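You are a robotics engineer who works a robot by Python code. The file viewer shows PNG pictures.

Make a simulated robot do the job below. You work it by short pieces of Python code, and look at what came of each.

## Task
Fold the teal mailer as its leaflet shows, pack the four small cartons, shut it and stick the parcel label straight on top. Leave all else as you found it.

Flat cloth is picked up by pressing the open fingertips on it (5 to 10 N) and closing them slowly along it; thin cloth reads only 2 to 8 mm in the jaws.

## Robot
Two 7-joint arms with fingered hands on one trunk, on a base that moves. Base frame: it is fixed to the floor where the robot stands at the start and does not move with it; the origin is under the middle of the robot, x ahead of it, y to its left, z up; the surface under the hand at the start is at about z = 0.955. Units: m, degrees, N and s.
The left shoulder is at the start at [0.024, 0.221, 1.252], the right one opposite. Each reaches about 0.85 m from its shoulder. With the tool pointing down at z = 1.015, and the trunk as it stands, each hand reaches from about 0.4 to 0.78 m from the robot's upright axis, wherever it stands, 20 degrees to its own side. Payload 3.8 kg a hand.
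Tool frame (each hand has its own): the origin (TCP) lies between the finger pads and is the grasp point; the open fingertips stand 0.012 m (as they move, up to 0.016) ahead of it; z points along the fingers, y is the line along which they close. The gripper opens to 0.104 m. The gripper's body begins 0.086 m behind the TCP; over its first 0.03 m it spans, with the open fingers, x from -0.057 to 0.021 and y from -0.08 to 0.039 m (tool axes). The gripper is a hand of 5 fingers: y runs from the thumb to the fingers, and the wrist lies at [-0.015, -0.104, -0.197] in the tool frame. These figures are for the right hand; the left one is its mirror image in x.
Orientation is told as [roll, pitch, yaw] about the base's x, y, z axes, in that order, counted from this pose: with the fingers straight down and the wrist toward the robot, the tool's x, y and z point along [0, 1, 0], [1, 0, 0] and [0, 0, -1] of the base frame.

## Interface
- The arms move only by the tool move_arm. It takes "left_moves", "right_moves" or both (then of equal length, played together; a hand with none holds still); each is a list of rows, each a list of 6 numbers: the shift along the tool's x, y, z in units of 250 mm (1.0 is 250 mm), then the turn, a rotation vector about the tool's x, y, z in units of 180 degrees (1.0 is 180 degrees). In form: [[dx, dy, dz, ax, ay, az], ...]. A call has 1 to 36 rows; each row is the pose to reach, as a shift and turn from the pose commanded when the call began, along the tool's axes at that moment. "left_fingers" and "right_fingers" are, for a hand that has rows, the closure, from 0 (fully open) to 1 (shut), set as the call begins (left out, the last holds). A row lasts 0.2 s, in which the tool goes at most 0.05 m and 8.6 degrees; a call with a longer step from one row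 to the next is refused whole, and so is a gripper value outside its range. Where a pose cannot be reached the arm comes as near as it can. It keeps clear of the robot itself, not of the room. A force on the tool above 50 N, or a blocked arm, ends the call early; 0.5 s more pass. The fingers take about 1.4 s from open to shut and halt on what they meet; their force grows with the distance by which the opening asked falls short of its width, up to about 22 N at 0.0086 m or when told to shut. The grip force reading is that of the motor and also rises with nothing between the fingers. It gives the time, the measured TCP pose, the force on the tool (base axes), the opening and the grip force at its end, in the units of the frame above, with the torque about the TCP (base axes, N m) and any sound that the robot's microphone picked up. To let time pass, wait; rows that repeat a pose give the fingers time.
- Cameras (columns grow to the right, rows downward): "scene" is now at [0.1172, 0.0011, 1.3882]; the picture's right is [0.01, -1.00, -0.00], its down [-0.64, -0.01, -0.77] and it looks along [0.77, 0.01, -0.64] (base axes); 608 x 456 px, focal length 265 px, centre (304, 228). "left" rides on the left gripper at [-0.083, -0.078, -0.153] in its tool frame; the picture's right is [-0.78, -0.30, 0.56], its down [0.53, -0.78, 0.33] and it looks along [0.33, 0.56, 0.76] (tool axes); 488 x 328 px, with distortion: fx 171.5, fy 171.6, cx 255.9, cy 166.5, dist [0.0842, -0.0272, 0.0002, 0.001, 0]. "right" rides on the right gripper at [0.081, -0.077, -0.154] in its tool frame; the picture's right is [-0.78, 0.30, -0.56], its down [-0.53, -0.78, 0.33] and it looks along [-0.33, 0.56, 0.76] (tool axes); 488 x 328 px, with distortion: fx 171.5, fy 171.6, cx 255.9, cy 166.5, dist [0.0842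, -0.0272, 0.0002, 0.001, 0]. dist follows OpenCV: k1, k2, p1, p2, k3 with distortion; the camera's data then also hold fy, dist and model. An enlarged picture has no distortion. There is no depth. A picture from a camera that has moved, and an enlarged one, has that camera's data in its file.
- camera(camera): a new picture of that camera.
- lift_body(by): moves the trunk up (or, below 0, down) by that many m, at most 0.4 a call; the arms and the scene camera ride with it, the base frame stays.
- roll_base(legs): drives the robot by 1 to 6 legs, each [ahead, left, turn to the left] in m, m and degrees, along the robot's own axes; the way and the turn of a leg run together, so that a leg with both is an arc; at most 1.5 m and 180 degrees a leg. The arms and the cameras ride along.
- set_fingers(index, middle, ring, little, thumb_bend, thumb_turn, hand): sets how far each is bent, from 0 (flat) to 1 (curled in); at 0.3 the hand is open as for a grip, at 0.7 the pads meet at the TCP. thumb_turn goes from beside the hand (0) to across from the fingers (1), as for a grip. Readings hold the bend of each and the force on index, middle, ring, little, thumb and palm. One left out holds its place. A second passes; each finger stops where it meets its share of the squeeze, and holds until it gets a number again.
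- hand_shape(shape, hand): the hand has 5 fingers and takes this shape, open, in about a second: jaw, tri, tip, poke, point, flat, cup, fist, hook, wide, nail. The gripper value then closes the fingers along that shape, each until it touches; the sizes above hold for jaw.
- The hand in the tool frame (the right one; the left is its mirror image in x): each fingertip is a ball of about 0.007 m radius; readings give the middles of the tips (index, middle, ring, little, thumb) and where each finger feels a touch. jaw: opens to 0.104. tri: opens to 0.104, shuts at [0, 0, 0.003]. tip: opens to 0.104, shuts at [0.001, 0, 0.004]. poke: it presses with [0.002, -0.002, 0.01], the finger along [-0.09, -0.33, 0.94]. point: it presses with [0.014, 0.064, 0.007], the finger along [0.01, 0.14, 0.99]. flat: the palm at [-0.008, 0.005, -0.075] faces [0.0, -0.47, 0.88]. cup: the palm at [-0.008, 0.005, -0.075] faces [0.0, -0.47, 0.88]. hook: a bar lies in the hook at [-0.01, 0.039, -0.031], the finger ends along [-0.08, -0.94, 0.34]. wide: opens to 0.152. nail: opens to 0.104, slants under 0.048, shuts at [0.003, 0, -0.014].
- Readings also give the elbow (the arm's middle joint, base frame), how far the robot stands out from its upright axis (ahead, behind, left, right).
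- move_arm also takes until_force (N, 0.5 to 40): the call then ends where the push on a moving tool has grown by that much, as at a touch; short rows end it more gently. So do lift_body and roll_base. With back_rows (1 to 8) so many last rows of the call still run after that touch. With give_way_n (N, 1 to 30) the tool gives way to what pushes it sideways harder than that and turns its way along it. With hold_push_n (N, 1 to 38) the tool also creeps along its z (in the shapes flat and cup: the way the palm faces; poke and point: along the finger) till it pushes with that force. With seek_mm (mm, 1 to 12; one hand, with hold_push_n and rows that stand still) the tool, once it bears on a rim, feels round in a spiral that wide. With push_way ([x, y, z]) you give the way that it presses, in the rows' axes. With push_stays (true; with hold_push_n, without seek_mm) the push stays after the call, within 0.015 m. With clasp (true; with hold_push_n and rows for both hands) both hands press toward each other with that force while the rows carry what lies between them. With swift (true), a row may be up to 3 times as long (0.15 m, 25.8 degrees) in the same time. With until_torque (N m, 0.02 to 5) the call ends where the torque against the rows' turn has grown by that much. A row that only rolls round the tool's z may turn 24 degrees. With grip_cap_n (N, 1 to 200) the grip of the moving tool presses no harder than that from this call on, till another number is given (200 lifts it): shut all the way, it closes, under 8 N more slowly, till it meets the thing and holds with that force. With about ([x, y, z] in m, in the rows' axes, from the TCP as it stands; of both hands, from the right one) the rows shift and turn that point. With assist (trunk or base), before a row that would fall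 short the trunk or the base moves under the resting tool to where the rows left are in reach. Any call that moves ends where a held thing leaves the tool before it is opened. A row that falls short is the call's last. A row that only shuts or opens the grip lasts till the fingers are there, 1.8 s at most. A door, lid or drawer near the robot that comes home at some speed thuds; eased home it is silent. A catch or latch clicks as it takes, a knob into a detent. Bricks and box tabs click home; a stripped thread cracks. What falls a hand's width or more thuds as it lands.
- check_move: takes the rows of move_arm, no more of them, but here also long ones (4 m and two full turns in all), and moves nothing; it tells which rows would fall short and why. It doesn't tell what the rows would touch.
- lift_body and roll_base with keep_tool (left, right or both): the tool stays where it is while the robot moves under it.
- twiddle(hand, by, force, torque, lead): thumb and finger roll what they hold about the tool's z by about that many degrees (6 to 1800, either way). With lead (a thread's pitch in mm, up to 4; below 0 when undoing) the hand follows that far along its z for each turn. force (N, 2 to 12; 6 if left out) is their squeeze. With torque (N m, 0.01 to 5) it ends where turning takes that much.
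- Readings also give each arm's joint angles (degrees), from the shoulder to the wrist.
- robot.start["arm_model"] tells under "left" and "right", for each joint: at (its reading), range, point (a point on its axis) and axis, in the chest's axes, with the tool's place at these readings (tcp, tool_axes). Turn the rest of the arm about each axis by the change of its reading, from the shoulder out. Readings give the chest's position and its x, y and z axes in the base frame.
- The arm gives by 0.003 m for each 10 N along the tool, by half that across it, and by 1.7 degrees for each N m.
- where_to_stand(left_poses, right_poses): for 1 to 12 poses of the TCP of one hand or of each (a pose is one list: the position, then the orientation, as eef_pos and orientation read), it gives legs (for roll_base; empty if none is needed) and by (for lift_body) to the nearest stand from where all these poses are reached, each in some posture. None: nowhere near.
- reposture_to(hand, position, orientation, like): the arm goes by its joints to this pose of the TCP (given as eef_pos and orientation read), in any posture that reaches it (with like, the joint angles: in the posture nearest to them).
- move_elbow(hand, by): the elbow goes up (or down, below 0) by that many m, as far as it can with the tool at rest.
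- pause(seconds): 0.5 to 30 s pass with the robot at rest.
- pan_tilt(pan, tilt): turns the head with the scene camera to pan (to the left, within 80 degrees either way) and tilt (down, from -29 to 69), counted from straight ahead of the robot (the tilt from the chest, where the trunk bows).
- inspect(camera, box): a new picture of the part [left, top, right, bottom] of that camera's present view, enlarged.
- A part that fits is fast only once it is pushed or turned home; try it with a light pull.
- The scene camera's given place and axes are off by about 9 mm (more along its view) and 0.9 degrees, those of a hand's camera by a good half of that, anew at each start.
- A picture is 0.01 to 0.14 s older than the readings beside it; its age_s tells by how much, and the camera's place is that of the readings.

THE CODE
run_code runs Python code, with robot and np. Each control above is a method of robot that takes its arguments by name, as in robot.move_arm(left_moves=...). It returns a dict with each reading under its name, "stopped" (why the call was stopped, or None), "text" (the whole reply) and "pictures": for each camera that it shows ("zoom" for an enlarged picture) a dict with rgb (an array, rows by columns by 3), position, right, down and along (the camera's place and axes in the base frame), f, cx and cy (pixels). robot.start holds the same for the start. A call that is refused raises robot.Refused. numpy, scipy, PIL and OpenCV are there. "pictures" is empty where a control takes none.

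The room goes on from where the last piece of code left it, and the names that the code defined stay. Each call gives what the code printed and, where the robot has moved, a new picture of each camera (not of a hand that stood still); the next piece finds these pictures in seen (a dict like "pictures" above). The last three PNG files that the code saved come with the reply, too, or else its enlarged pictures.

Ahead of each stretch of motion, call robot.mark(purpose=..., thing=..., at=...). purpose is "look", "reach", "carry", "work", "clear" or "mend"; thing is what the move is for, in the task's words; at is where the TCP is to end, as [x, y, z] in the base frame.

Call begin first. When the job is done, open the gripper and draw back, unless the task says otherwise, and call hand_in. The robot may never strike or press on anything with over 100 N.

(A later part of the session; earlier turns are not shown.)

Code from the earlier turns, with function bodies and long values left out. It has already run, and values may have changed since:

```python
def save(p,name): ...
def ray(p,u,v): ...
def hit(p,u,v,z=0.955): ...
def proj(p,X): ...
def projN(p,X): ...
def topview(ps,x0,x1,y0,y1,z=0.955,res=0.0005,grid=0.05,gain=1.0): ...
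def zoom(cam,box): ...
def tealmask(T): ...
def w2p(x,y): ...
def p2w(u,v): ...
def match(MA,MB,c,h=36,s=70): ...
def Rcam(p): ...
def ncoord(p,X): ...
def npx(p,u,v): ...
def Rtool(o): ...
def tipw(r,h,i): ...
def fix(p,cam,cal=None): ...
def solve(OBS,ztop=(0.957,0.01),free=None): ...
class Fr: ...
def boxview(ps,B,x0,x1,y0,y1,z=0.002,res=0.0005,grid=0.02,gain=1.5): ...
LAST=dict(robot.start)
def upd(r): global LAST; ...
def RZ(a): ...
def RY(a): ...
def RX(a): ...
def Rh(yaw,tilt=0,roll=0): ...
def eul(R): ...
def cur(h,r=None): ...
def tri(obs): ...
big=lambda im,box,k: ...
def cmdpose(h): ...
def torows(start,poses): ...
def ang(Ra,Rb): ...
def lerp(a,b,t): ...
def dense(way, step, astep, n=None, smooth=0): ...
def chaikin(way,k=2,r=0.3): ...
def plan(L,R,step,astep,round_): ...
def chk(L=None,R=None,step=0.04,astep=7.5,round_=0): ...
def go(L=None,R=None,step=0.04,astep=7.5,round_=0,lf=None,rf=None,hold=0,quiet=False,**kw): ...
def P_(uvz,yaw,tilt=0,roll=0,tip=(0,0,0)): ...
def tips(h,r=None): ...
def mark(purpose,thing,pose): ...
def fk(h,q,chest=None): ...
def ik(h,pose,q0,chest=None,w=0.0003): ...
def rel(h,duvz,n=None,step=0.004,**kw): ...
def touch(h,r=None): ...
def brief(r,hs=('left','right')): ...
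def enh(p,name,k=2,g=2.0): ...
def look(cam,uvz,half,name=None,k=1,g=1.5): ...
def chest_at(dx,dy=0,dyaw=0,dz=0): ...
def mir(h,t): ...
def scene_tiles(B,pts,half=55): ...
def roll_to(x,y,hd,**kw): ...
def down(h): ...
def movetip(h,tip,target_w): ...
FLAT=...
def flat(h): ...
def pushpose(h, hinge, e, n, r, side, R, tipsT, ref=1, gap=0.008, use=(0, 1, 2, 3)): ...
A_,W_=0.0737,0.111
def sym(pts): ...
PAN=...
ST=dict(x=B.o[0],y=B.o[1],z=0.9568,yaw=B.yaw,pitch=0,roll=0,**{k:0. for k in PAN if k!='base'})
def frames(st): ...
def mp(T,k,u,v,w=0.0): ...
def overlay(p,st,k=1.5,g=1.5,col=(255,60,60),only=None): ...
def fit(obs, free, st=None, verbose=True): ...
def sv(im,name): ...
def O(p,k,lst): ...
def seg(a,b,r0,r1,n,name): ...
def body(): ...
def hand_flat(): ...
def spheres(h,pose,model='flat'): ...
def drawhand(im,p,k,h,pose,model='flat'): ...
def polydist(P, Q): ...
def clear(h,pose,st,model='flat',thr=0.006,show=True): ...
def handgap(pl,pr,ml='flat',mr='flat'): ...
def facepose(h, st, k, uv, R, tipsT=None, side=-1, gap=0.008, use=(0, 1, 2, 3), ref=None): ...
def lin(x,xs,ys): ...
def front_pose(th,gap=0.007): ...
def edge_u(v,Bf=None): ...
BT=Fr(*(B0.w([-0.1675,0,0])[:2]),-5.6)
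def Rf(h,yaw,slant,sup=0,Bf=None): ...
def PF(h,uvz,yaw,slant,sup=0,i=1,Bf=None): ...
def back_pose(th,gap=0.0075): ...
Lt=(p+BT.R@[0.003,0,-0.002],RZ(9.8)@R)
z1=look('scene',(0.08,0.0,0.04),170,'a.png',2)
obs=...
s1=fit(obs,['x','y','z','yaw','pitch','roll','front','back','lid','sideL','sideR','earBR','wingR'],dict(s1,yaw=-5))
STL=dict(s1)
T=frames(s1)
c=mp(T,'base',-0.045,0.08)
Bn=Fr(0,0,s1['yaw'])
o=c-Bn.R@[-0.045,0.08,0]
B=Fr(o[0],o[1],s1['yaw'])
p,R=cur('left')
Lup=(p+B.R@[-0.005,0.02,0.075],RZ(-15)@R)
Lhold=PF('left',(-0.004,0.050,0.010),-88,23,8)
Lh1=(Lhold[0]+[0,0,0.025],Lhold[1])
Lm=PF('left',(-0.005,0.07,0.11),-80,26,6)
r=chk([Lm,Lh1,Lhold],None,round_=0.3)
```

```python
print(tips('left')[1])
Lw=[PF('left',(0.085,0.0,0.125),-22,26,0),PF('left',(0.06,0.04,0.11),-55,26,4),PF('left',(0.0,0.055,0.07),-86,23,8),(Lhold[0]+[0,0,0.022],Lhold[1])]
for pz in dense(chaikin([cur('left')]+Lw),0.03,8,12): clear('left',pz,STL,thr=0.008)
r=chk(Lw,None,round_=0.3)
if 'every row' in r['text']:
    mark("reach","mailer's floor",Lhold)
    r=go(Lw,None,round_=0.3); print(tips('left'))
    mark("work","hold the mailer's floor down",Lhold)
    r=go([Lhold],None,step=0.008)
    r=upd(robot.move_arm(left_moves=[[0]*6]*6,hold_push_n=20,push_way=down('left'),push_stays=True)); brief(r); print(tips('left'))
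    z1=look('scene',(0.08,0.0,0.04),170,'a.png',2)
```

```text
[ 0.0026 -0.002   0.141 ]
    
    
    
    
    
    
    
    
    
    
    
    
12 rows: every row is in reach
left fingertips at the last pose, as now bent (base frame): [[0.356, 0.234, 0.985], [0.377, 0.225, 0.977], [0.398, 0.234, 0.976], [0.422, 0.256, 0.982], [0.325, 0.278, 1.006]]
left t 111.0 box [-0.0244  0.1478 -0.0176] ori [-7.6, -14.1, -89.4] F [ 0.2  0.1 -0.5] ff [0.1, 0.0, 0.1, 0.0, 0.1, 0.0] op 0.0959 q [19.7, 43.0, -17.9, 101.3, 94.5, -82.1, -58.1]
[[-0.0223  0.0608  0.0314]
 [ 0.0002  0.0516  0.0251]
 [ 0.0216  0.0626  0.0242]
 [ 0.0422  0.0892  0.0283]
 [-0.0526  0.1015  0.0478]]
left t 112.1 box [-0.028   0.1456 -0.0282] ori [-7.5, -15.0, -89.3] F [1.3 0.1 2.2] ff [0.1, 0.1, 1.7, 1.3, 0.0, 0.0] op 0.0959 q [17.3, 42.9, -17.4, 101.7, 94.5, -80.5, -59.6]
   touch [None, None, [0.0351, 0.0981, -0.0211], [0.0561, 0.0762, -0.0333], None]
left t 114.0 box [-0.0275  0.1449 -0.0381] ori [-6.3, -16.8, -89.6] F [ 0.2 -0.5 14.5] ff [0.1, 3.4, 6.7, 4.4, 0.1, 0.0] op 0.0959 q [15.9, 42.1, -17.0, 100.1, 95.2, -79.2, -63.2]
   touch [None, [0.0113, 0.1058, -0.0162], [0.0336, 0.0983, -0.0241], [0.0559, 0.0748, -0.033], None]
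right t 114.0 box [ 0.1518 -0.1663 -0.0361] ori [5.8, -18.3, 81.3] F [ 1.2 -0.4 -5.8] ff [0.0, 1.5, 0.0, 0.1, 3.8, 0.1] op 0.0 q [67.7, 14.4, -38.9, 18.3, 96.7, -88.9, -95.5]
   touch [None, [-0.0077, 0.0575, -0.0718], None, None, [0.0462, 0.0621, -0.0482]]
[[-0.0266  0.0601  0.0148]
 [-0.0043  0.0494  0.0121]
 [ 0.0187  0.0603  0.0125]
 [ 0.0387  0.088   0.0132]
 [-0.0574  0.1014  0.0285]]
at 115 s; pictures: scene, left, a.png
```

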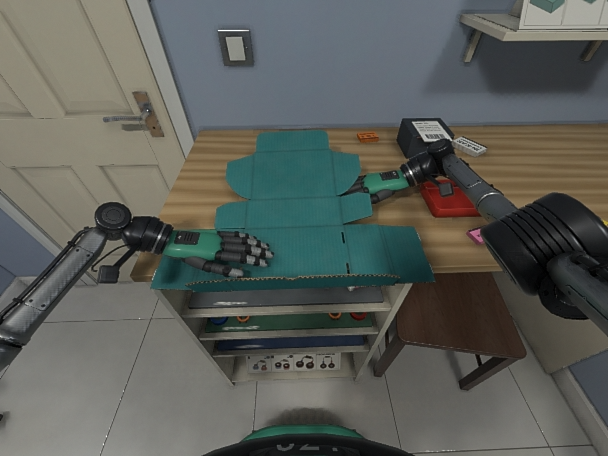

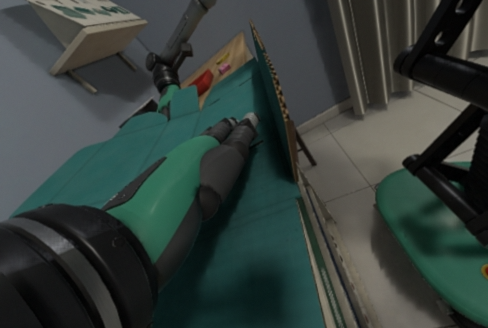

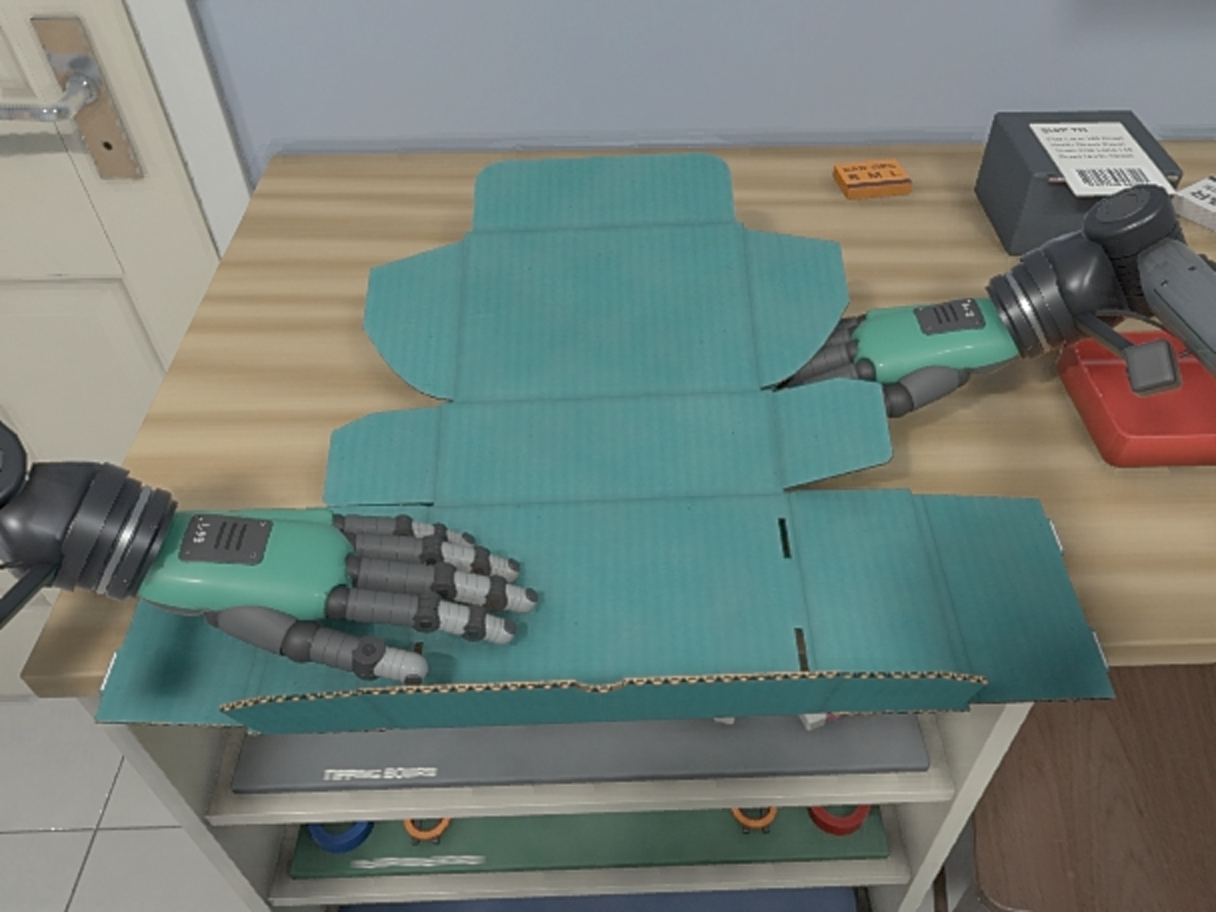

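```python
obs=O(z1,2,[(743,223,('lid',.2925,-.1,.001)),(467,233,('lid',.2925,.1,.001)),(839,243,('wingR',.263,-.1655,.001)),(371,269,('wingL',.263,.1655,.001)),(883,388,('earBR',.131,-.178,.001)),(331,431,('earBL',.131,.178,.001)),(910,490,('sideR',.0755,-.187,.001)),(1040,499,('innerR',.0683,-.266)),(1115,697,('innerR',-.0683,-.266)),(96,723,('innerL',-.0683,.266)),(784,538,('base',.039,-.1048,.001)),(801,649,('base',-.039,-.1048,.001)),(221,709,('earFL',-.131,.178)),(987,680,('earFR',-.131,-.178)),(775,390,('back',.1485,-.108)),(440,404,('back',.1485,.108)),(433,504,('back',.075,.108))])
s1=fit(obs,['x','y','z','yaw','pitch','roll','front','back','lid','sideL','sideR','earBR','wingR'],dict(s1)); print(B.l([s1['x'],s1['y'],s1['z']])); brief(upd(robot.pause(seconds=0.5)))
```

```text
{'x': 0.3715, 'y': 0.1706, 'z': 0.9632, 'yaw': -5.5, 'pitch': -3.0, 'roll': -1.7, 'front': 73.4, 'back': 14.3, 'lid': -1.4, 'sideL': 1.8, 'sideR': -2.8, 'earBR': 21.5, 'wingR': 6.8} res mm [0.2 1.2 0.9 0.3 0.8 0.6 0.3 0.8 0.3 0.6 0.7 1.4 1.1 0.2 1.7 1.  1. ]
[-0.002   0.001   0.0082]
left t 116.0 box [-0.0273  0.1431 -0.0422] ori [-6.2, -17.7, -89.4] F [ 0.8 -0.3 18.6] ff [0.0, 6.0, 11.6, 1.4, 0.0, 0.1] op 0.0959 q [15.4, 41.7, -16.8, 99.4, 95.6, -78.7, -64.3]
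   touch [None, [0.0109, 0.1045, -0.0154], [0.0332, 0.0977, -0.0208], [0.0553, 0.0733, -0.0301], None]
right t 116.0 box [ 0.1523 -0.1663 -0.0361] ori [6.1, -18.7, 81.2] F [ 0.6 -2.9 -5.3] ff [3.2, 0.9, 0.1, 0.1, 1.5, 0.0] op 0.0958 q [67.9, 14.3, -38.8, 18.0, 96.7, -89.1, -95.6]
   touch [[0.0152, 0.0845, -0.0462], [-0.006, 0.0619, -0.0721], None, None, [0.0481, 0.0642, -0.0479]]
at 116 s; pictures: scene, right
```

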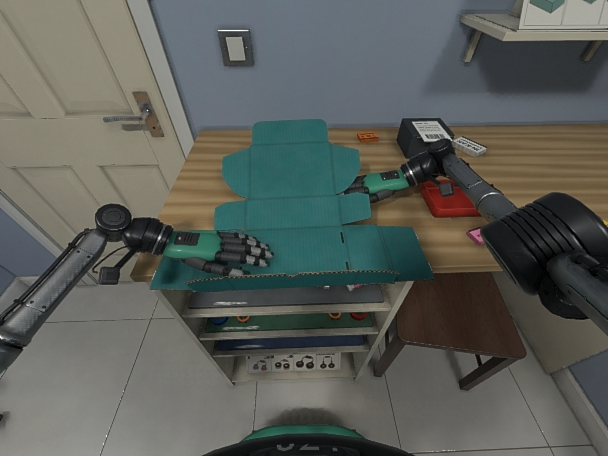

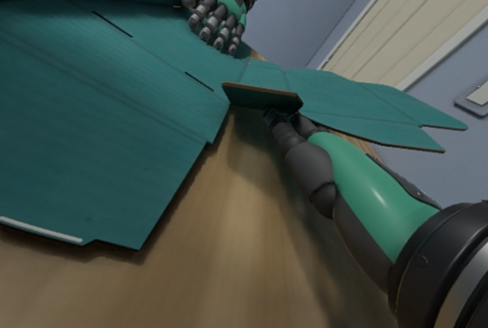

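```python
z1=look('scene',(0.10,0.0,0.04),170,'a.png',2); z2=look('right',(0.10,-0.12,0.03),110,'b.png',2)
def contacts(h,st,r=None):
    r=r or LAST; p,R=cur(h,r); T=frames(st)
    for i,t in enumerate(r.get(h+'_touch') or []):
        if t is None: continue
        X=p+R@np.array(t); best=[]
        for k in PAN:
            Q=(X-T[k][:3,3])@T[k][:3,:3]; best.append((np.hypot(polydist(PAN[k][3],Q[None,:2])[0],Q[2]),k,Q))
        d,k,Q=min(best,key=lambda b:b[0]); print('  ',h,i,r[h+'_finger forces'][i],'N at box',B.l(X).round(3),'near',k,Q.round(3),round(d,4))
contacts('right',s1); contacts('left',s1); print(LAST['right_moment'],LAST['right_mean force'])
```

```text
right 0 3.2 N at box [ 0.145 -0.101  0.036] near back [ 0.149 -0.104 -0.002] 0.0017
   right 1 0.9 N at box [ 0.168 -0.131  0.051] near wingR [ 0.174 -0.135  0.002] 0.0017
   right 4 1.5 N at box [ 0.112 -0.121  0.034] near earBR [ 0.116 -0.125  0.   ] 0.0003
   left 1 6.0 N at box [-0.004  0.05   0.003] near base [-0.001  0.049 -0.004] 0.0036
   left 2 11.6 N at box [0.018 0.06  0.004] near base [ 0.021  0.059 -0.004] 0.0037
   left 3 1.4 N at box [0.038 0.088 0.003] near base [ 0.041  0.087 -0.005] 0.0048
[-0.09, 0.06, 0.04] [0.46, -1.74, -5.04]
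at 117 s; pictures: a.png, b.png
```

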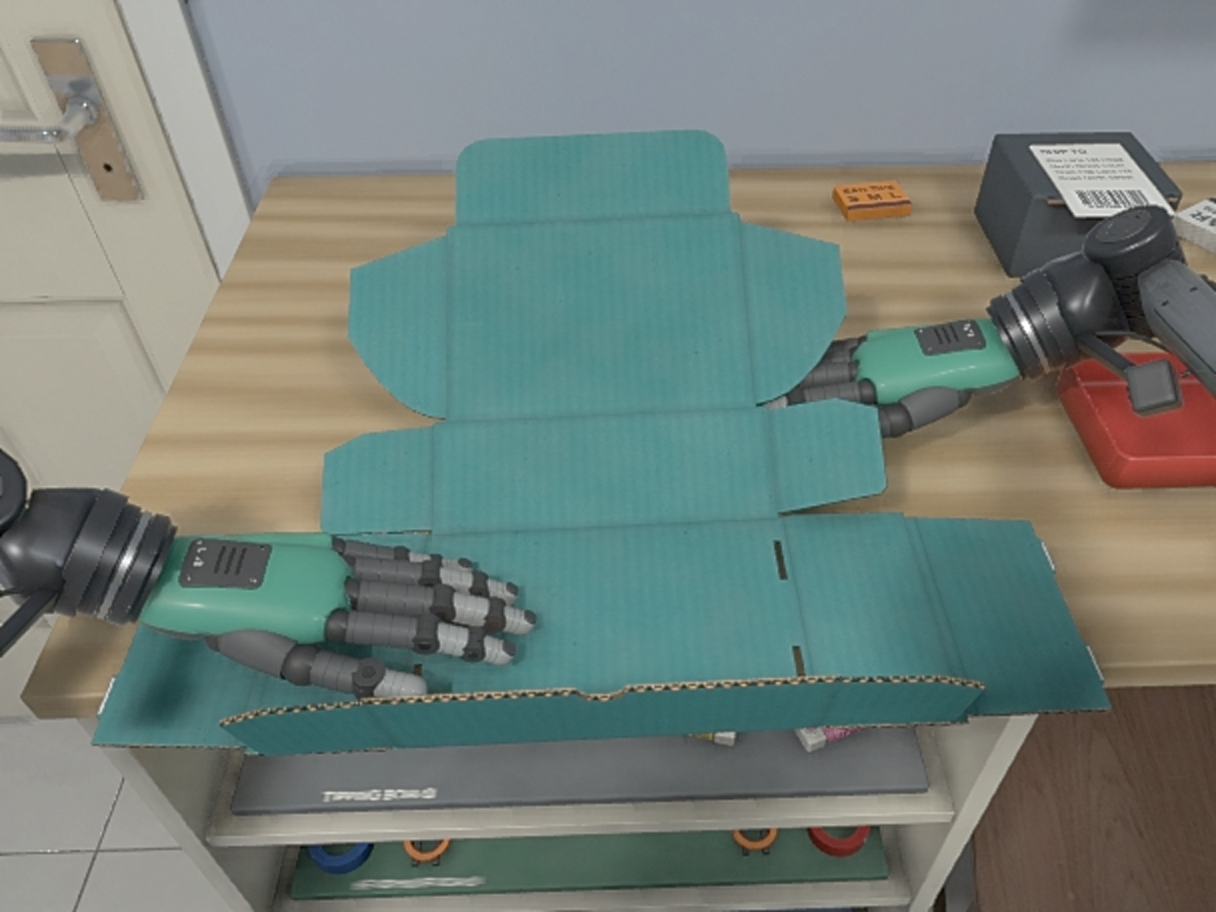

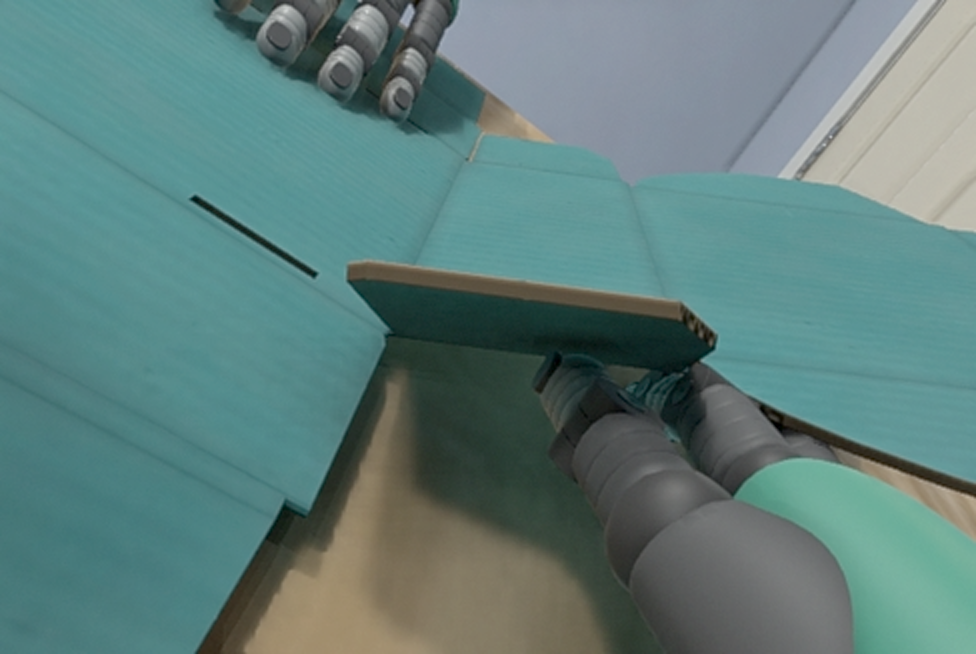

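```python
obs=O(z1,2,[(738,213,('lid',.2925,-.1,.001)),(449,228,('lid',.2925,.1,.001)),(351,270,('wingL',.263,.1655,.001)),(877,406,('earBR',.131,-.178,.001)),(325,453,('earBL',.131,.178,.001)),(902,513,('sideR',.0755,-.187,.001)),(1030,521,('innerR',.0683,-.266)),(1110,709,('innerR',-.0683,-.266)),(92,744,('innerL',-.0683,.266)),(781,560,('base',.039,-.1048,.001)),(220,722,('earFL',-.131,.178)),(984,685,('earFR',-.131,-.178))])
s1=fit(obs,['x','y','z','yaw','pitch','roll','front','back','earBR'],dict(s1,sideL=0,sideR=-1,lid=-1)); print(B.l([s1['x'],s1['y'],s1['z']]))
B=Fr(s1['x'],s1['y'],s1['yaw']); ST.update(x=s1['x'],y=s1['y'],yaw=s1['yaw'],front=s1['front'])
def back_pose(th,gap=0.0075):
    R=Rf('right',lin(th,[15,45,90,142],[87,92,104,98]),lin(th,[15,45,90,142],[19,15,13,26]),lin(th,[15,40,60,90,142],[2,-12,-8,15,25]))
    return facepose('right',dict(ST,back=th),'back',(A_+lin(th,[15,90,142],[0.072,0.063,0.060]),-0.088),R,gap=gap,ref=0)
q=LAST['right_joint angles']; print(tips('right')[0])
for th in (22,30,45,60,75,90,105,120,132,142):
    pz=back_pose(th); q,e1,e2=ik('right',pz,q)
    for ba in np.arange(th,th+25):
        o=clear('right',pz,dict(ST,back=ba),show=False,thr=-0.0012)
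        if not any(k[0] in('back','lid') for k in o): break
    for ea in range(0,90,5):
        o=clear('right',pz,dict(ST,back=ba,earBR=ea),show=False,thr=-0.0012)
        if not any(k[0]=='earBR' for k in o): break
    print(th,ba,'ear',ea,q.round(0),round(e1,4),B.l(pz[0]+pz[1]@FLAT[0]).round(3)); clear('right',pz,dict(ST,back=ba,earBR=ea),thr=0.001)
r=chk(None,[back_pose(t) for t in range(25,143,6)])
```

```text
{'x': 0.3736, 'y': 0.1719, 'z': 0.9606, 'yaw': -4.8, 'pitch': 0.5, 'roll': -1.1, 'front': 73.1, 'back': 28.1, 'earBR': 32.0} res mm [2.2 0.8 1.1 1.6 1.3 0.2 1.3 2.  2.4 1.  1.7 0.9]
[-0.0001  0.0025  0.0056]
[ 0.1446 -0.0899  0.0167]
22 28 ear 45 [ 60.  20. -37.  36.  98. -85. -94.] 0.0 [ 0.142 -0.088  0.022]
    back/index -1 [0.147, -0.111, -0.007] earBR/index -1 [0.147, -0.105, -0.007] earBR/thumb -1 [0.122, -0.13, -0.008] wingR/index -1 [0.149, -0.119, -0.005] wingR/ring -4 [0.191, -0.155, -0.006] wingR/middle -8 [0.173, -0.141, -0.002]
30 35 ear 45 [ 60.  21. -36.  37.  98. -85. -98.] 0.0 [ 0.138 -0.088  0.03 ]
    back/index -1 [0.148, -0.111, -0.007] earBR/index -1 [0.148, -0.105, -0.007] earBR/thumb 0 [0.124, -0.132, -0.009] wingR/palm 0 [0.195, -0.169, -0.005] wingR/index -1 [0.149, -0.119, -0.005] wingR/ring -2 [0.194, -0.161, -0.008] wingR/middle -6 [0.174, -0.141, -0.004]
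45 48 ear 45 [  59.   21.  -35.   40.  100.  -87. -102.] 0.0 [ 0.127 -0.088  0.045]
    back/index -1 [0.148, -0.111, -0.007] lid/index 1 [0.146, -0.104, -0.008] earBR/index -1 [0.148, -0.105, -0.007] earBR/thumb 0 [0.127, -0.134, -0.009] wingR/index -1 [0.15, -0.119, -0.006] wingR/middle -1 [0.177, -0.149, -0.009]
60 61 ear 0 [  61.   21.  -35.   38.  101.  -91. -101.] 0.0 [ 0.113 -0.088  0.056]
    back/index -1 [0.145, -0.104, -0.008] lid/index 1 [0.145, -0.104, -0.008] earBR/index -1 [0.148, -0.111, -0.008] wingR/index 0 [0.15, -0.119, -0.007]
75 75 ear 0 [ 63.  19. -37.  34. 101. -98. -94.] 0.0 [ 0.098 -0.088  0.062]
    back/index -1 [0.139, -0.088, -0.007]
90 90 ear 0 [  65.   18.  -38.   29.  101. -104.  -87.] 0.0 [ 0.081 -0.088  0.065]
    back/index -1 [0.137, -0.088, -0.007]
105 105 ear 0 [  57.   25.  -37.   49.  102. -101.  -74.] 0.0 [ 0.065 -0.088  0.064]
    back/index -1 [0.136, -0.088, -0.007] wingR/thumb -2 [0.16, -0.133, 0.006]
120 120 ear 0 [ 52.  30. -37.  62. 102. -98. -65.] 0.0 [ 0.05  -0.088  0.059]
    back/index -1 [0.135, -0.088, -0.008] wingR/thumb -7 [0.166, -0.13, -0.002]
132 132 ear 0 [ 50.  33. -37.  69. 101. -96. -59.] 0.0 [ 0.039 -0.088  0.052]
    back/index -1 [0.134, -0.088, -0.007] wingR/thumb 1 [0.169, -0.128, -0.01]
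142 142 ear 0 [ 48.  35. -37.  74. 100. -95. -54.] 0.0 [ 0.031 -0.088  0.045]
    back/index -1 [0.134, -0.088, -0.008]
9 rows: every row is in reach
right fingertips at the last pose, as now bent (base frame): [[0.399, 0.084, 1.008], [0.423, 0.095, 1.001], [0.44, 0.081, 0.989], [0.46, 0.055, 0.989], [0.373, 0.045, 1.031]]
at 117 s; pictures: scene
```

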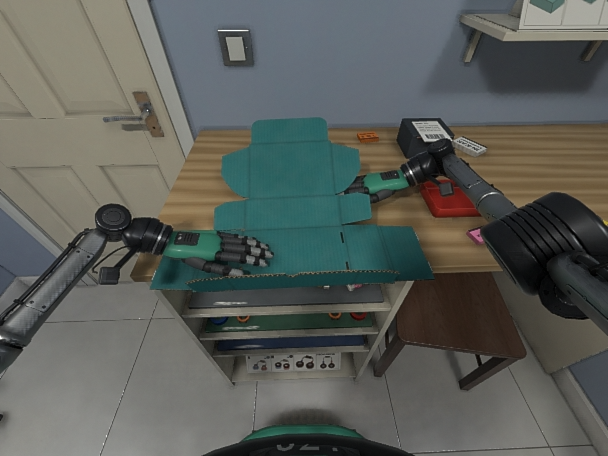

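```python
mark("work","hold the mailer's floor down",cur('left'))
r=upd(robot.move_arm(left_moves=[[0]*6]*4,hold_push_n=27,push_way=down('left'),push_stays=True)); brief(r,['left'])
mark("work","mailer's back wall: fold up",back_pose(85))
r=go(None,[back_pose(t) for t in range(25,86,5)],step=0.008,astep=4,hold=2); brief(r,['left']); print(r.get('right_mean force'),tips('right')[0])
z1=look('scene',(0.03,0.0,0.08),190,'a.png',2); z2=look('right',(0.07,-0.12,0.05),130,'b.png',2)
```

```text
left t 117.9 box [-0.0209  0.1401 -0.0461] ori [-5.8, -18.6, -89.5] F [ 2.  -1.8 22.8] ff [0.0, 8.3, 13.8, 1.2, 0.0, 0.1] op 0.0959 q [14.8, 41.4, -16.5, 98.7, 96.0, -78.2, -65.8]
   touch [None, [0.0108, 0.1056, -0.0165], [0.0334, 0.0972, -0.0225], [0.0551, 0.074, -0.0328], None]
right t 121.9 box [ 0.0998 -0.1625  0.0085] ori [11.9, -24.2, 90.2] F [2.4 1.4 0.9] ff [5.2, 0.1, 0.0, 0.1, 0.1, 0.0] op 0.0 q [64.5, 18.8, -39.7, 31.4, 103.6, -101.2, -88.8]
   touch [[0.0159, 0.1038, -0.0261], None, None, None, None]
left t 121.9 box [-0.021   0.1397 -0.046 ] ori [-5.5, -19.2, -89.6] F [ 1.8 -2.2 25.3] ff [0.1, 10.9, 14.2, 0.3, 0.1, 0.0] op 0.0959 q [14.7, 41.2, -16.4, 98.5, 96.4, -78.1, -66.4]
   touch [None, [0.0104, 0.1048, -0.0157], [0.0332, 0.0969, -0.0212], None, None]
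[3.01, -0.33, 0.3] [ 0.0877 -0.0858  0.0727]
at 122 s; pictures: scene, right, left, a.png, b.png
```

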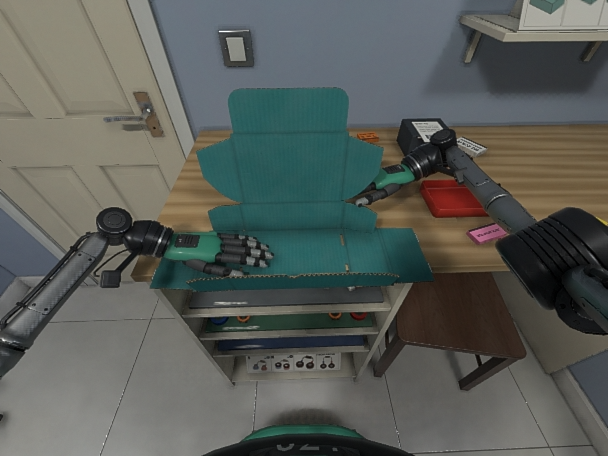

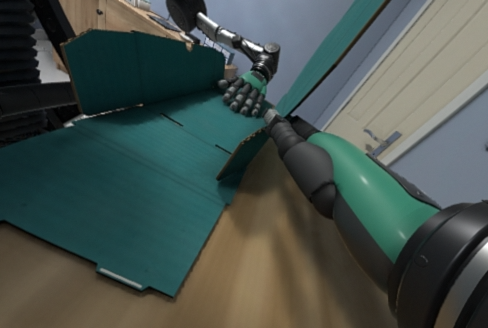

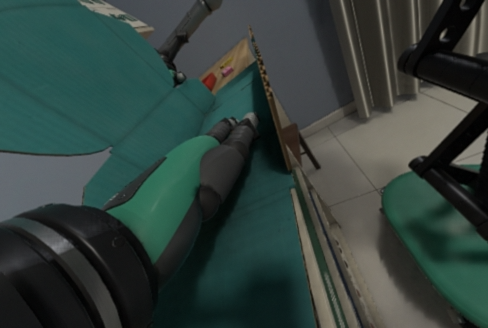

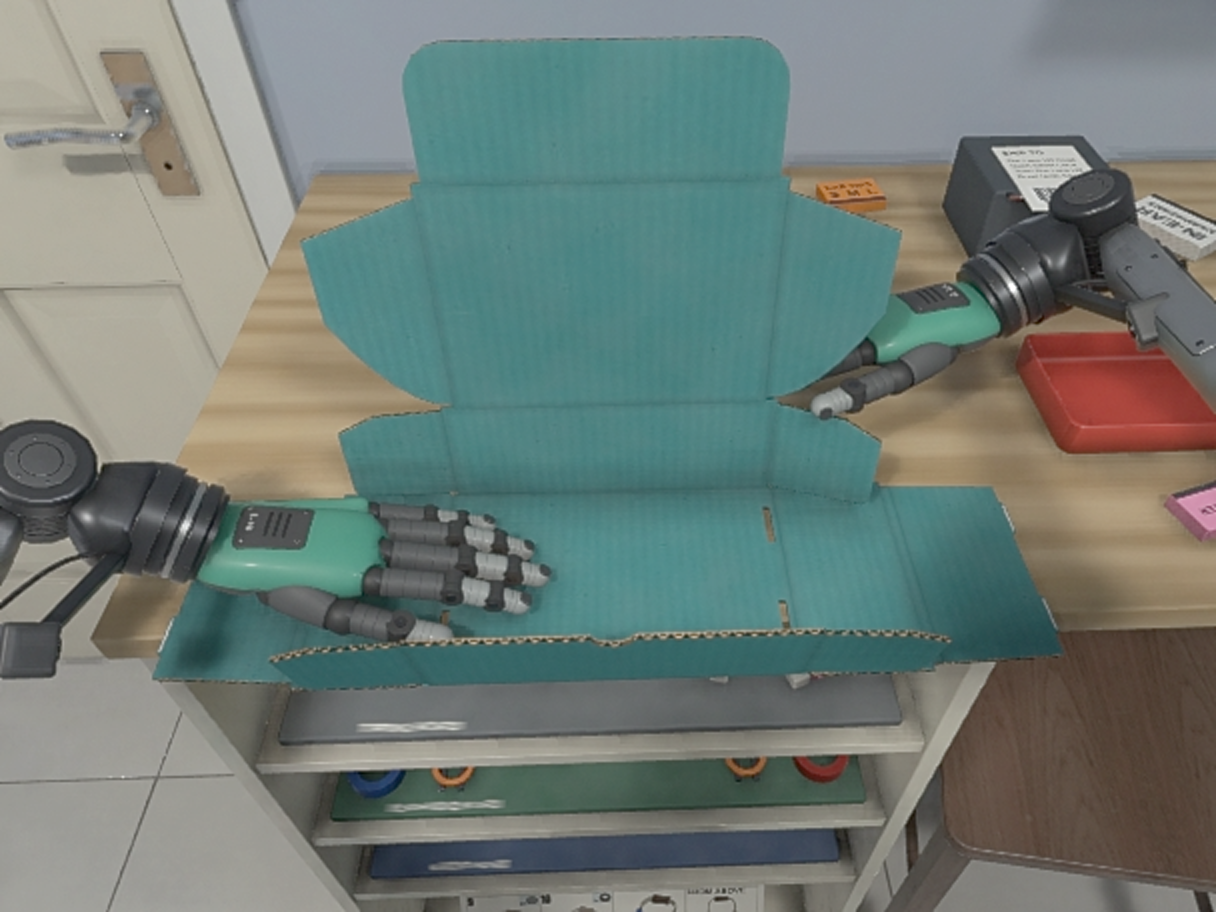

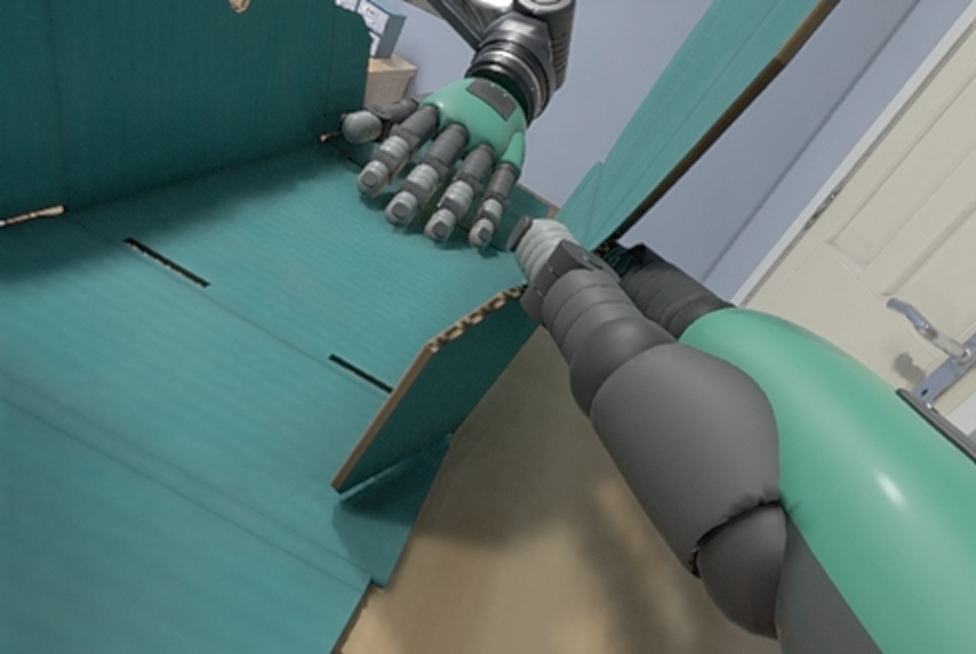

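```python
mark("work","mailer's back wall: bend over",back_pose(140))
r=go(None,[back_pose(t) for t in range(90,141,5)],step=0.008,astep=4,hold=2); brief(r,['left']); print(r.get('right_mean force'),tips('right')[0])
z1=look('scene',(-0.03,0.0,0.06),190,'a.png',2); z2=look('right',(0.04,-0.12,0.04),130,'b.png',2)
```

```text
right t 125.0 box [ 0.0228 -0.1735  0.0096] ori [22.1, -10.3, 78.5] F [1.5 1.  5. ] ff [8.3, 0.0, 0.0, 0.0, 4.1, 0.0] op 0.0 q [49.0, 36.6, -40.2, 73.3, 103.6, -93.1, -55.6]
   touch [[0.0178, 0.0944, -0.0199], None, None, None, [0.0389, 0.0539, -0.0527]]
left t 125.0 box [-0.0245  0.1401 -0.044 ] ori [-5.5, -19.4, -89.9] F [-0.8 -1.2 26.5] ff [0.1, 11.0, 15.3, 0.0, 0.0, 0.0] op 0.0959 q [14.6, 41.2, -16.3, 98.4, 96.6, -78.2, -66.7]
   touch [None, [0.0112, 0.104, -0.015], [0.0328, 0.0969, -0.0202], None, None]
[1.57, 0.81, 4.73] [ 0.0254 -0.0847  0.0543]
at 125 s; pictures: scene, right, a.png, b.png
```

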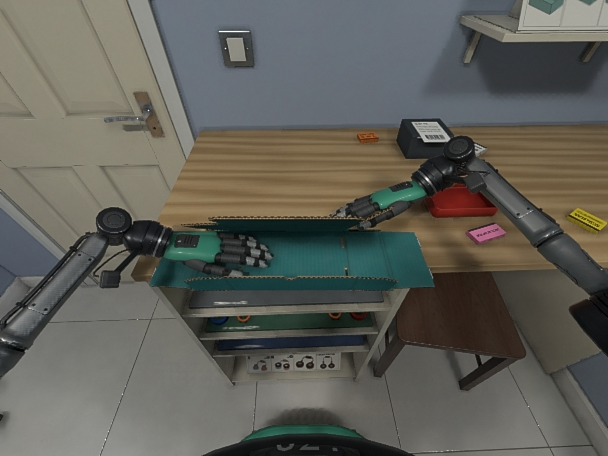

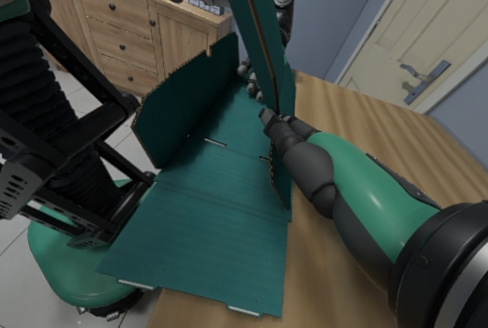

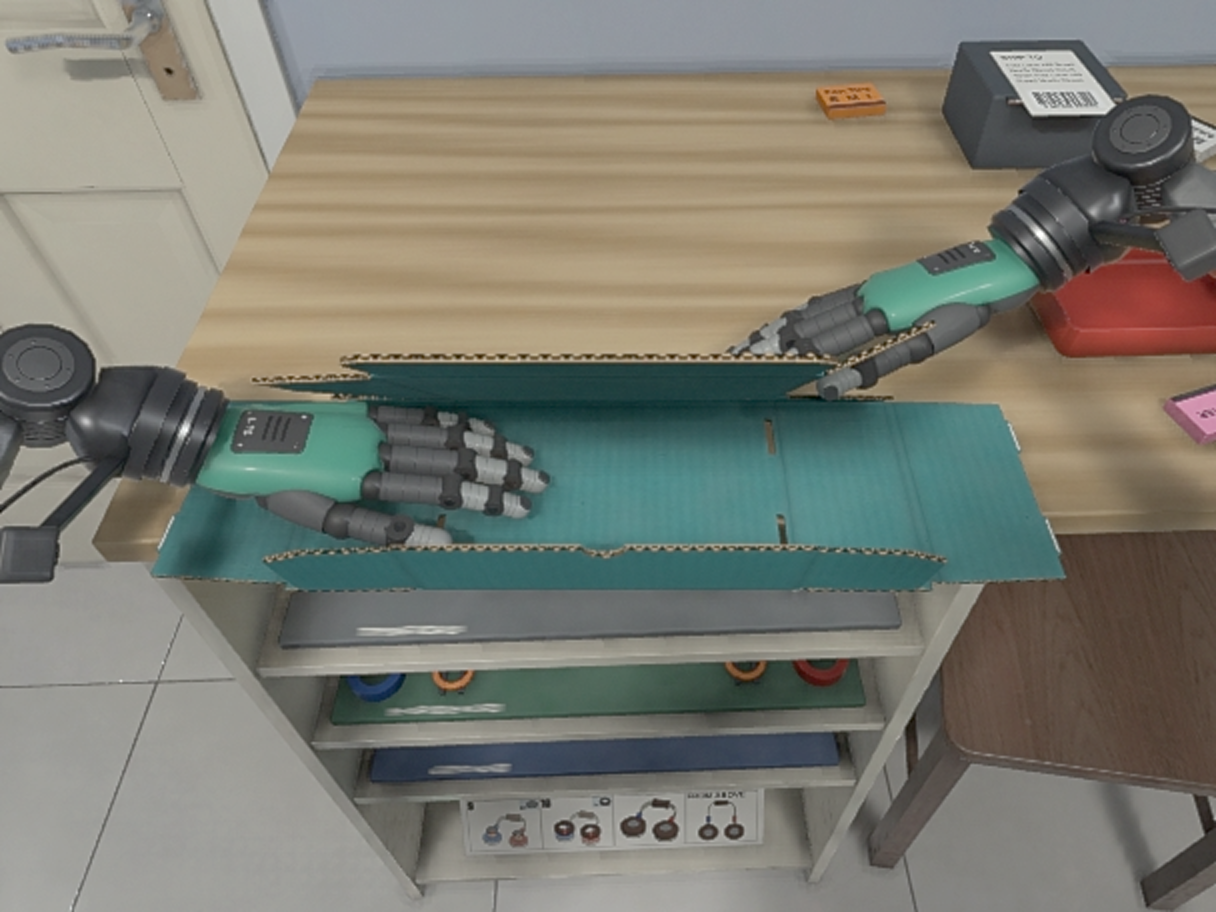

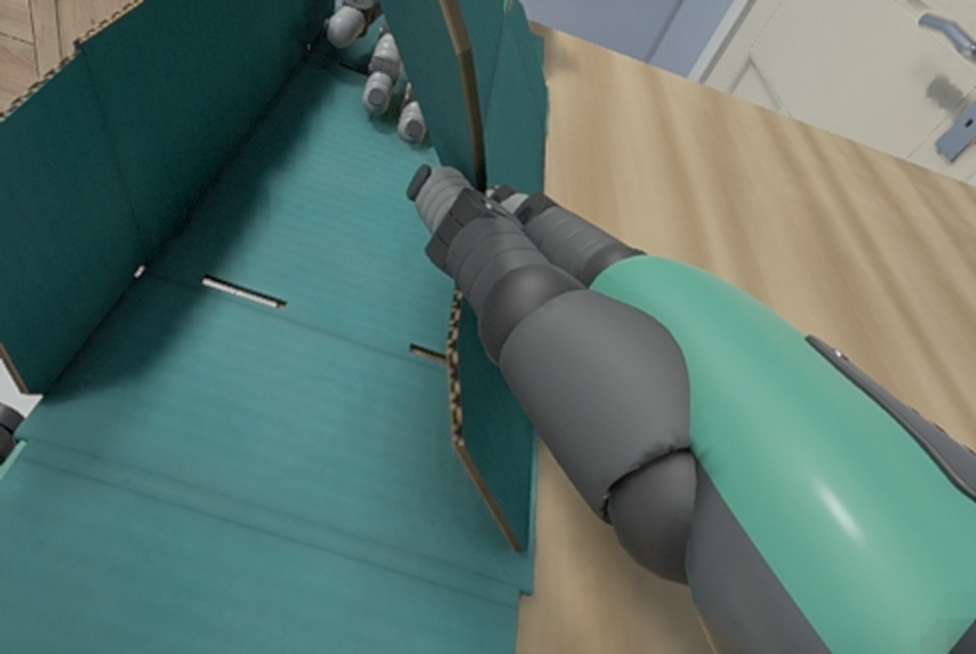

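```python
obs=O(z1,2,[(1001,405,('innerR',.0683,-.266)),(1065,577,('innerR',-.0683,-.266)),(152,577,('innerL',-.0683,.266)),(770,436,('base',.039,-.1048,.001)),(264,560,('earFL',-.131,.178)),(945,560,('earFR',-.131,-.178)),(341,360,('tuck',.342,.0945)),(251,380,('wingL',.263,.1655)),(936,324,('wingR',.263,-.1655)),(600,357,('tuck',.361,-.07),('tuck',.361,.07)),(892,398,('earBR',.131,-.178))])+O(z2,2,[(459,446,('earBR',.131,-.178)),(519,549,('earBR',.081,-.178)),(531,594,('sideR',.0755,-.187)),(244,291,('base',-.039,-.1048,.001)),(463,49,('wingR',.211,-.1655)),(480,185,('wingR',.151,-.1),('wingR',.163,-.131))])
s1=fit(obs,['x','y','z','yaw','roll','front','back','lid','earBR','wingR'],dict(ST,back=125)); print(B.l([s1['x'],s1['y'],s1['z']])); contacts('right',s1); print(tips('right'),LAST['right_fingertips'])
sv(overlay(z2,s1,2),'a.png')
```

```text
{'x': 0.3696, 'y': 0.1737, 'z': 0.9589, 'yaw': -6.9, 'roll': 0.0, 'front': 72.0, 'back': 130.6, 'lid': -1.2, 'earBR': -0.4, 'wingR': -25.1} res mm [3.2 1.4 0.8 1.6 1.8 0.6 1.  0.8 2.5 0.1 3.5 2.2 2.1 2.3 3.5 2.9 5.4]
[-0.0041  0.0015  0.0039]
   right 0 8.3 N at box [ 0.024 -0.085  0.051] near back [ 0.137 -0.085  0.001] 0.0013
   right 4 4.1 N at box [ 0.012 -0.13   0.082] near wingR [ 0.168 -0.132  0.004] 0.0042
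[[ 0.0254 -0.0847  0.0543]
 [ 0.0507 -0.0745  0.0424]
 [ 0.0735 -0.0844  0.0369]
 [ 0.0953 -0.1085  0.0351]
 [ 0.0046 -0.1274  0.0775]] [[0.0178, 0.095, -0.0232], [-0.0097, 0.1058, -0.0192], [-0.0333, 0.0977, -0.0243], [-0.0552, 0.0764, -0.0354], [0.0439, 0.0551, -0.0459]]
at 125 s; pictures: a.png
```

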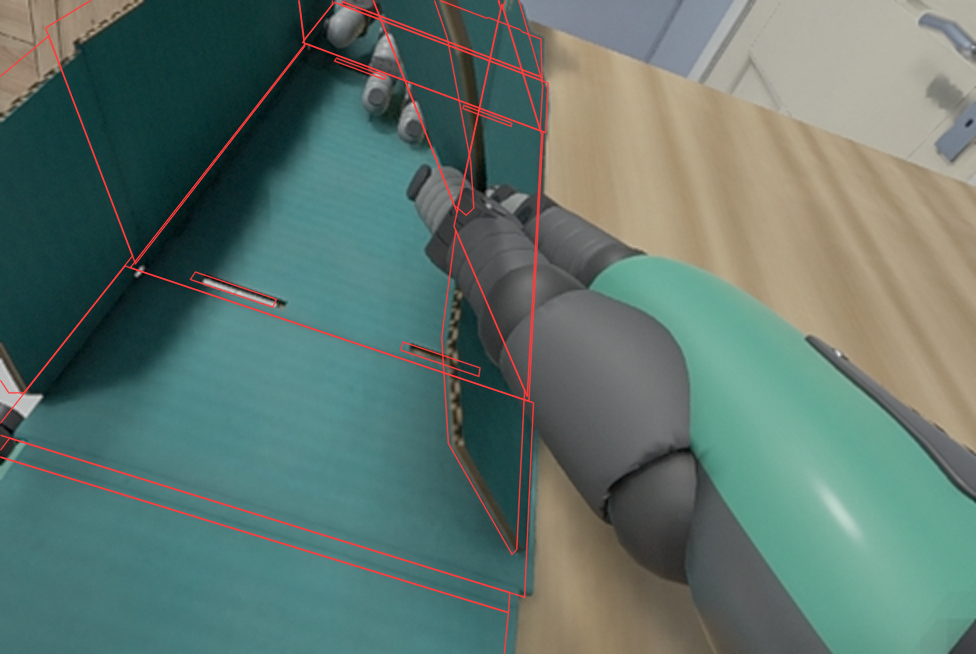

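```python
p,R=cur('right'); t=np.radians(131); e=np.array([np.cos(t),0,np.sin(t)]); n=np.array([np.sin(t),0,-np.cos(t)])
mark("mend","mailer's lid wing: free the thumb",p+B.R@(-0.011*e+[0,-0.010,0]))
r=rel('right',-0.011*e+[0,-0.010,0],step=0.005,hold=2); print(r.get('right_mean force'),tips('right')[[0,4]])
z1=look('scene',(-0.03,0.0,0.06),190,'a.png',2); z2=look('right',(0.04,-0.12,0.04),130,'b.png',2)
```

```text
right t 126.5 box [ 0.0292 -0.1852  0.0029] ori [22.2, -9.6, 78.8] F [0.7 0.3 4.2] ff [3.4, 0.0, 0.0, 0.0, 0.0, 0.1] op 0.0962 q [50.2, 35.9, -40.6, 69.3, 102.9, -94.4, -58.2]
   touch [[0.0134, 0.0916, -0.0165], None, None, None, None]
[1.2, 0.64, 3.9] [[ 0.0372 -0.0971  0.042 ]
 [ 0.0173 -0.1364  0.0689]]
at 126 s; pictures: scene, right, a.png, b.png
```

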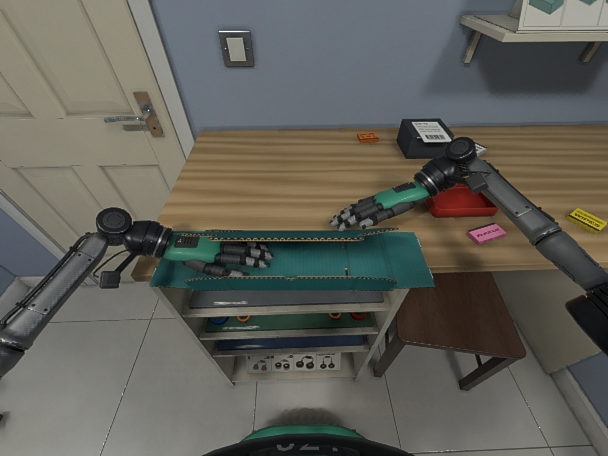

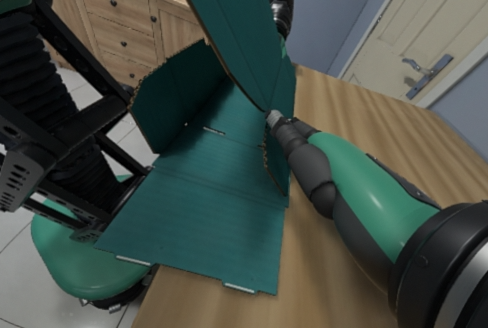

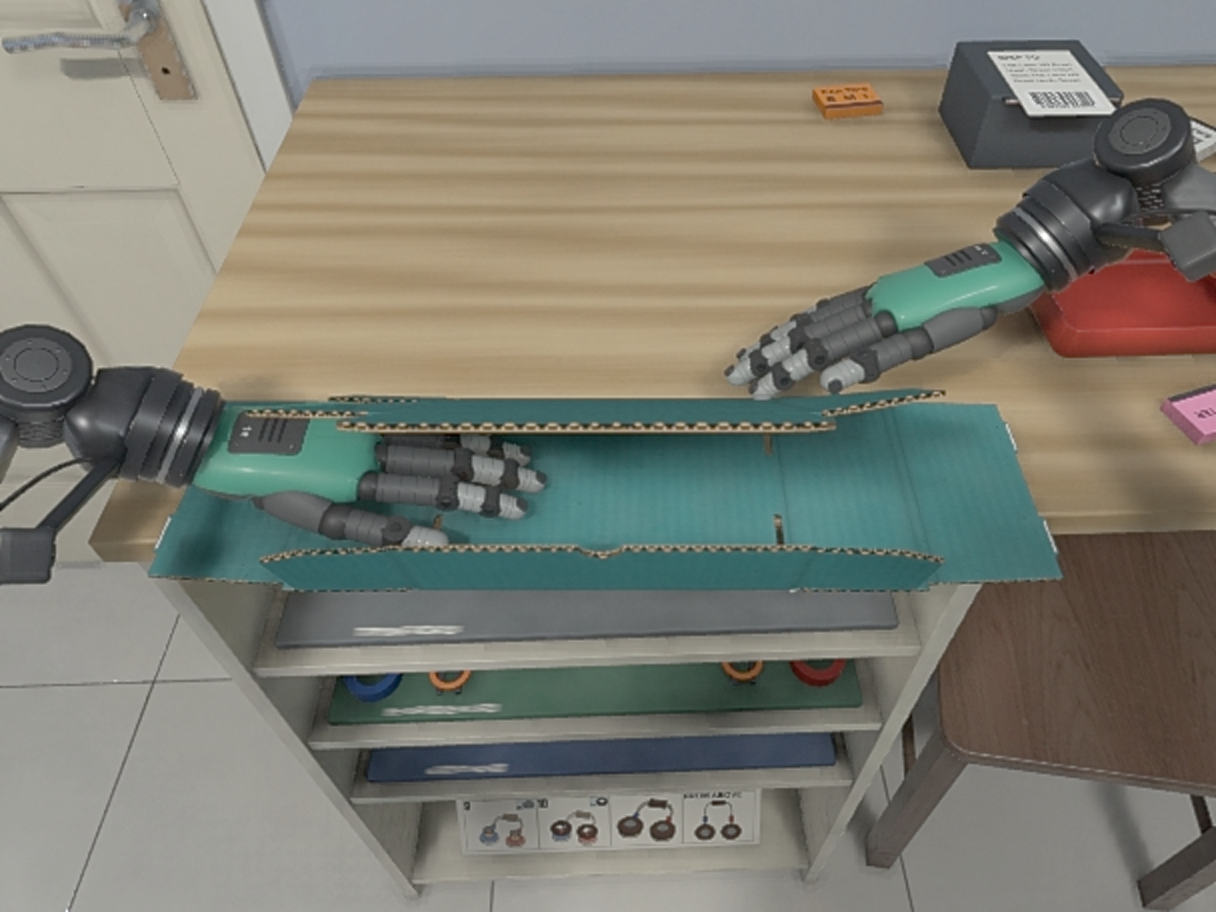

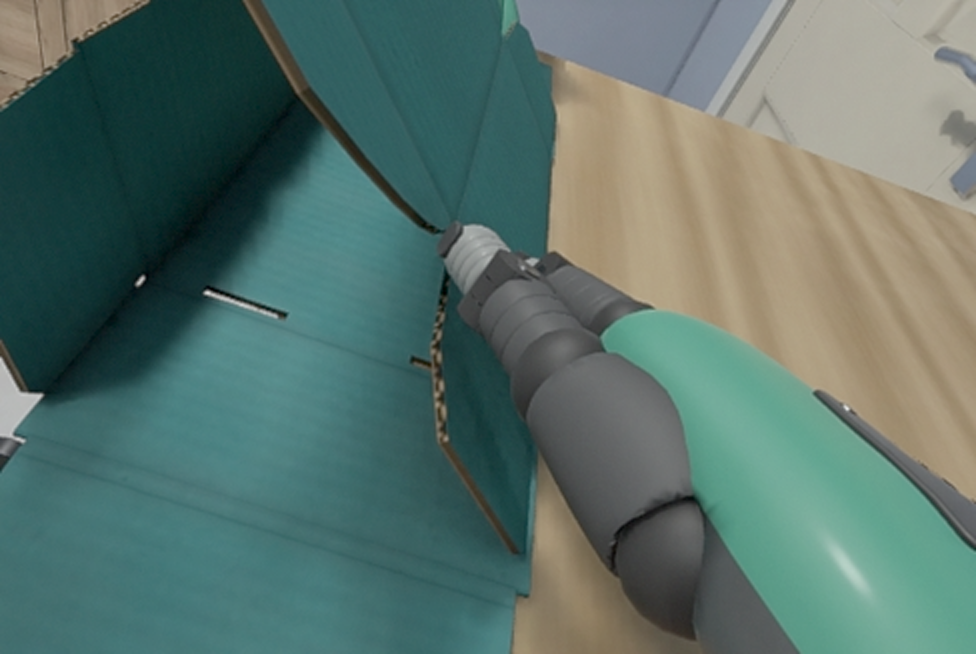

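```python
obs=O(z1,2,[(997,405,('innerR',.0683,-.266)),(1061,577,('innerR',-.0683,-.266)),(149,576,('innerL',-.0683,.266)),(260,560,('earFL',-.131,.178)),(942,560,('earFR',-.131,-.178)),(337,427,('tuck',.342,.0945)),(246,413,('wingL',.263,.1655)),(946,393,('wingR',.263,-.1655)),(600,428,('tuck',.361,-.07),('tuck',.361,.07)),(301,399,('earBL',.131,.178))])+O(z2,2,[(442,442,('earBR',.131,-.178)),(515,553,('earBR',.081,-.178)),(529,595,('sideR',.0755,-.187)),(245,303,('base',-.039,-.1048,.001)),(302,91,('wingR',.211,-.1655))])
s1=fit(obs,['x','y','z','yaw','front','back','lid','earBR','earBL','wingR'],dict(ST,back=135)); print(B.l([s1['x'],s1['y'],s1['z']])); contacts('right',s1)
```

```text
{'x': 0.3706, 'y': 0.1744, 'z': 0.9569, 'yaw': -6.6, 'front': 72.4, 'back': 132.9, 'lid': 2.6, 'earBR': -0.5, 'earBL': -0.5, 'wingR': -7.0} res mm [ 4.8  2.8  1.9  1.5  1.2  0.6  0.9  2.7  0.3 13.9  2.9  1.9  2.3  2.8  2.1]
[-0.0032  0.0023  0.0019]
   right 0 3.4 N at box [ 0.033 -0.098  0.038] near back [ 0.124 -0.099  0.001] 0.0008
at 126 s; pictures: none, as the robot has not moved
```

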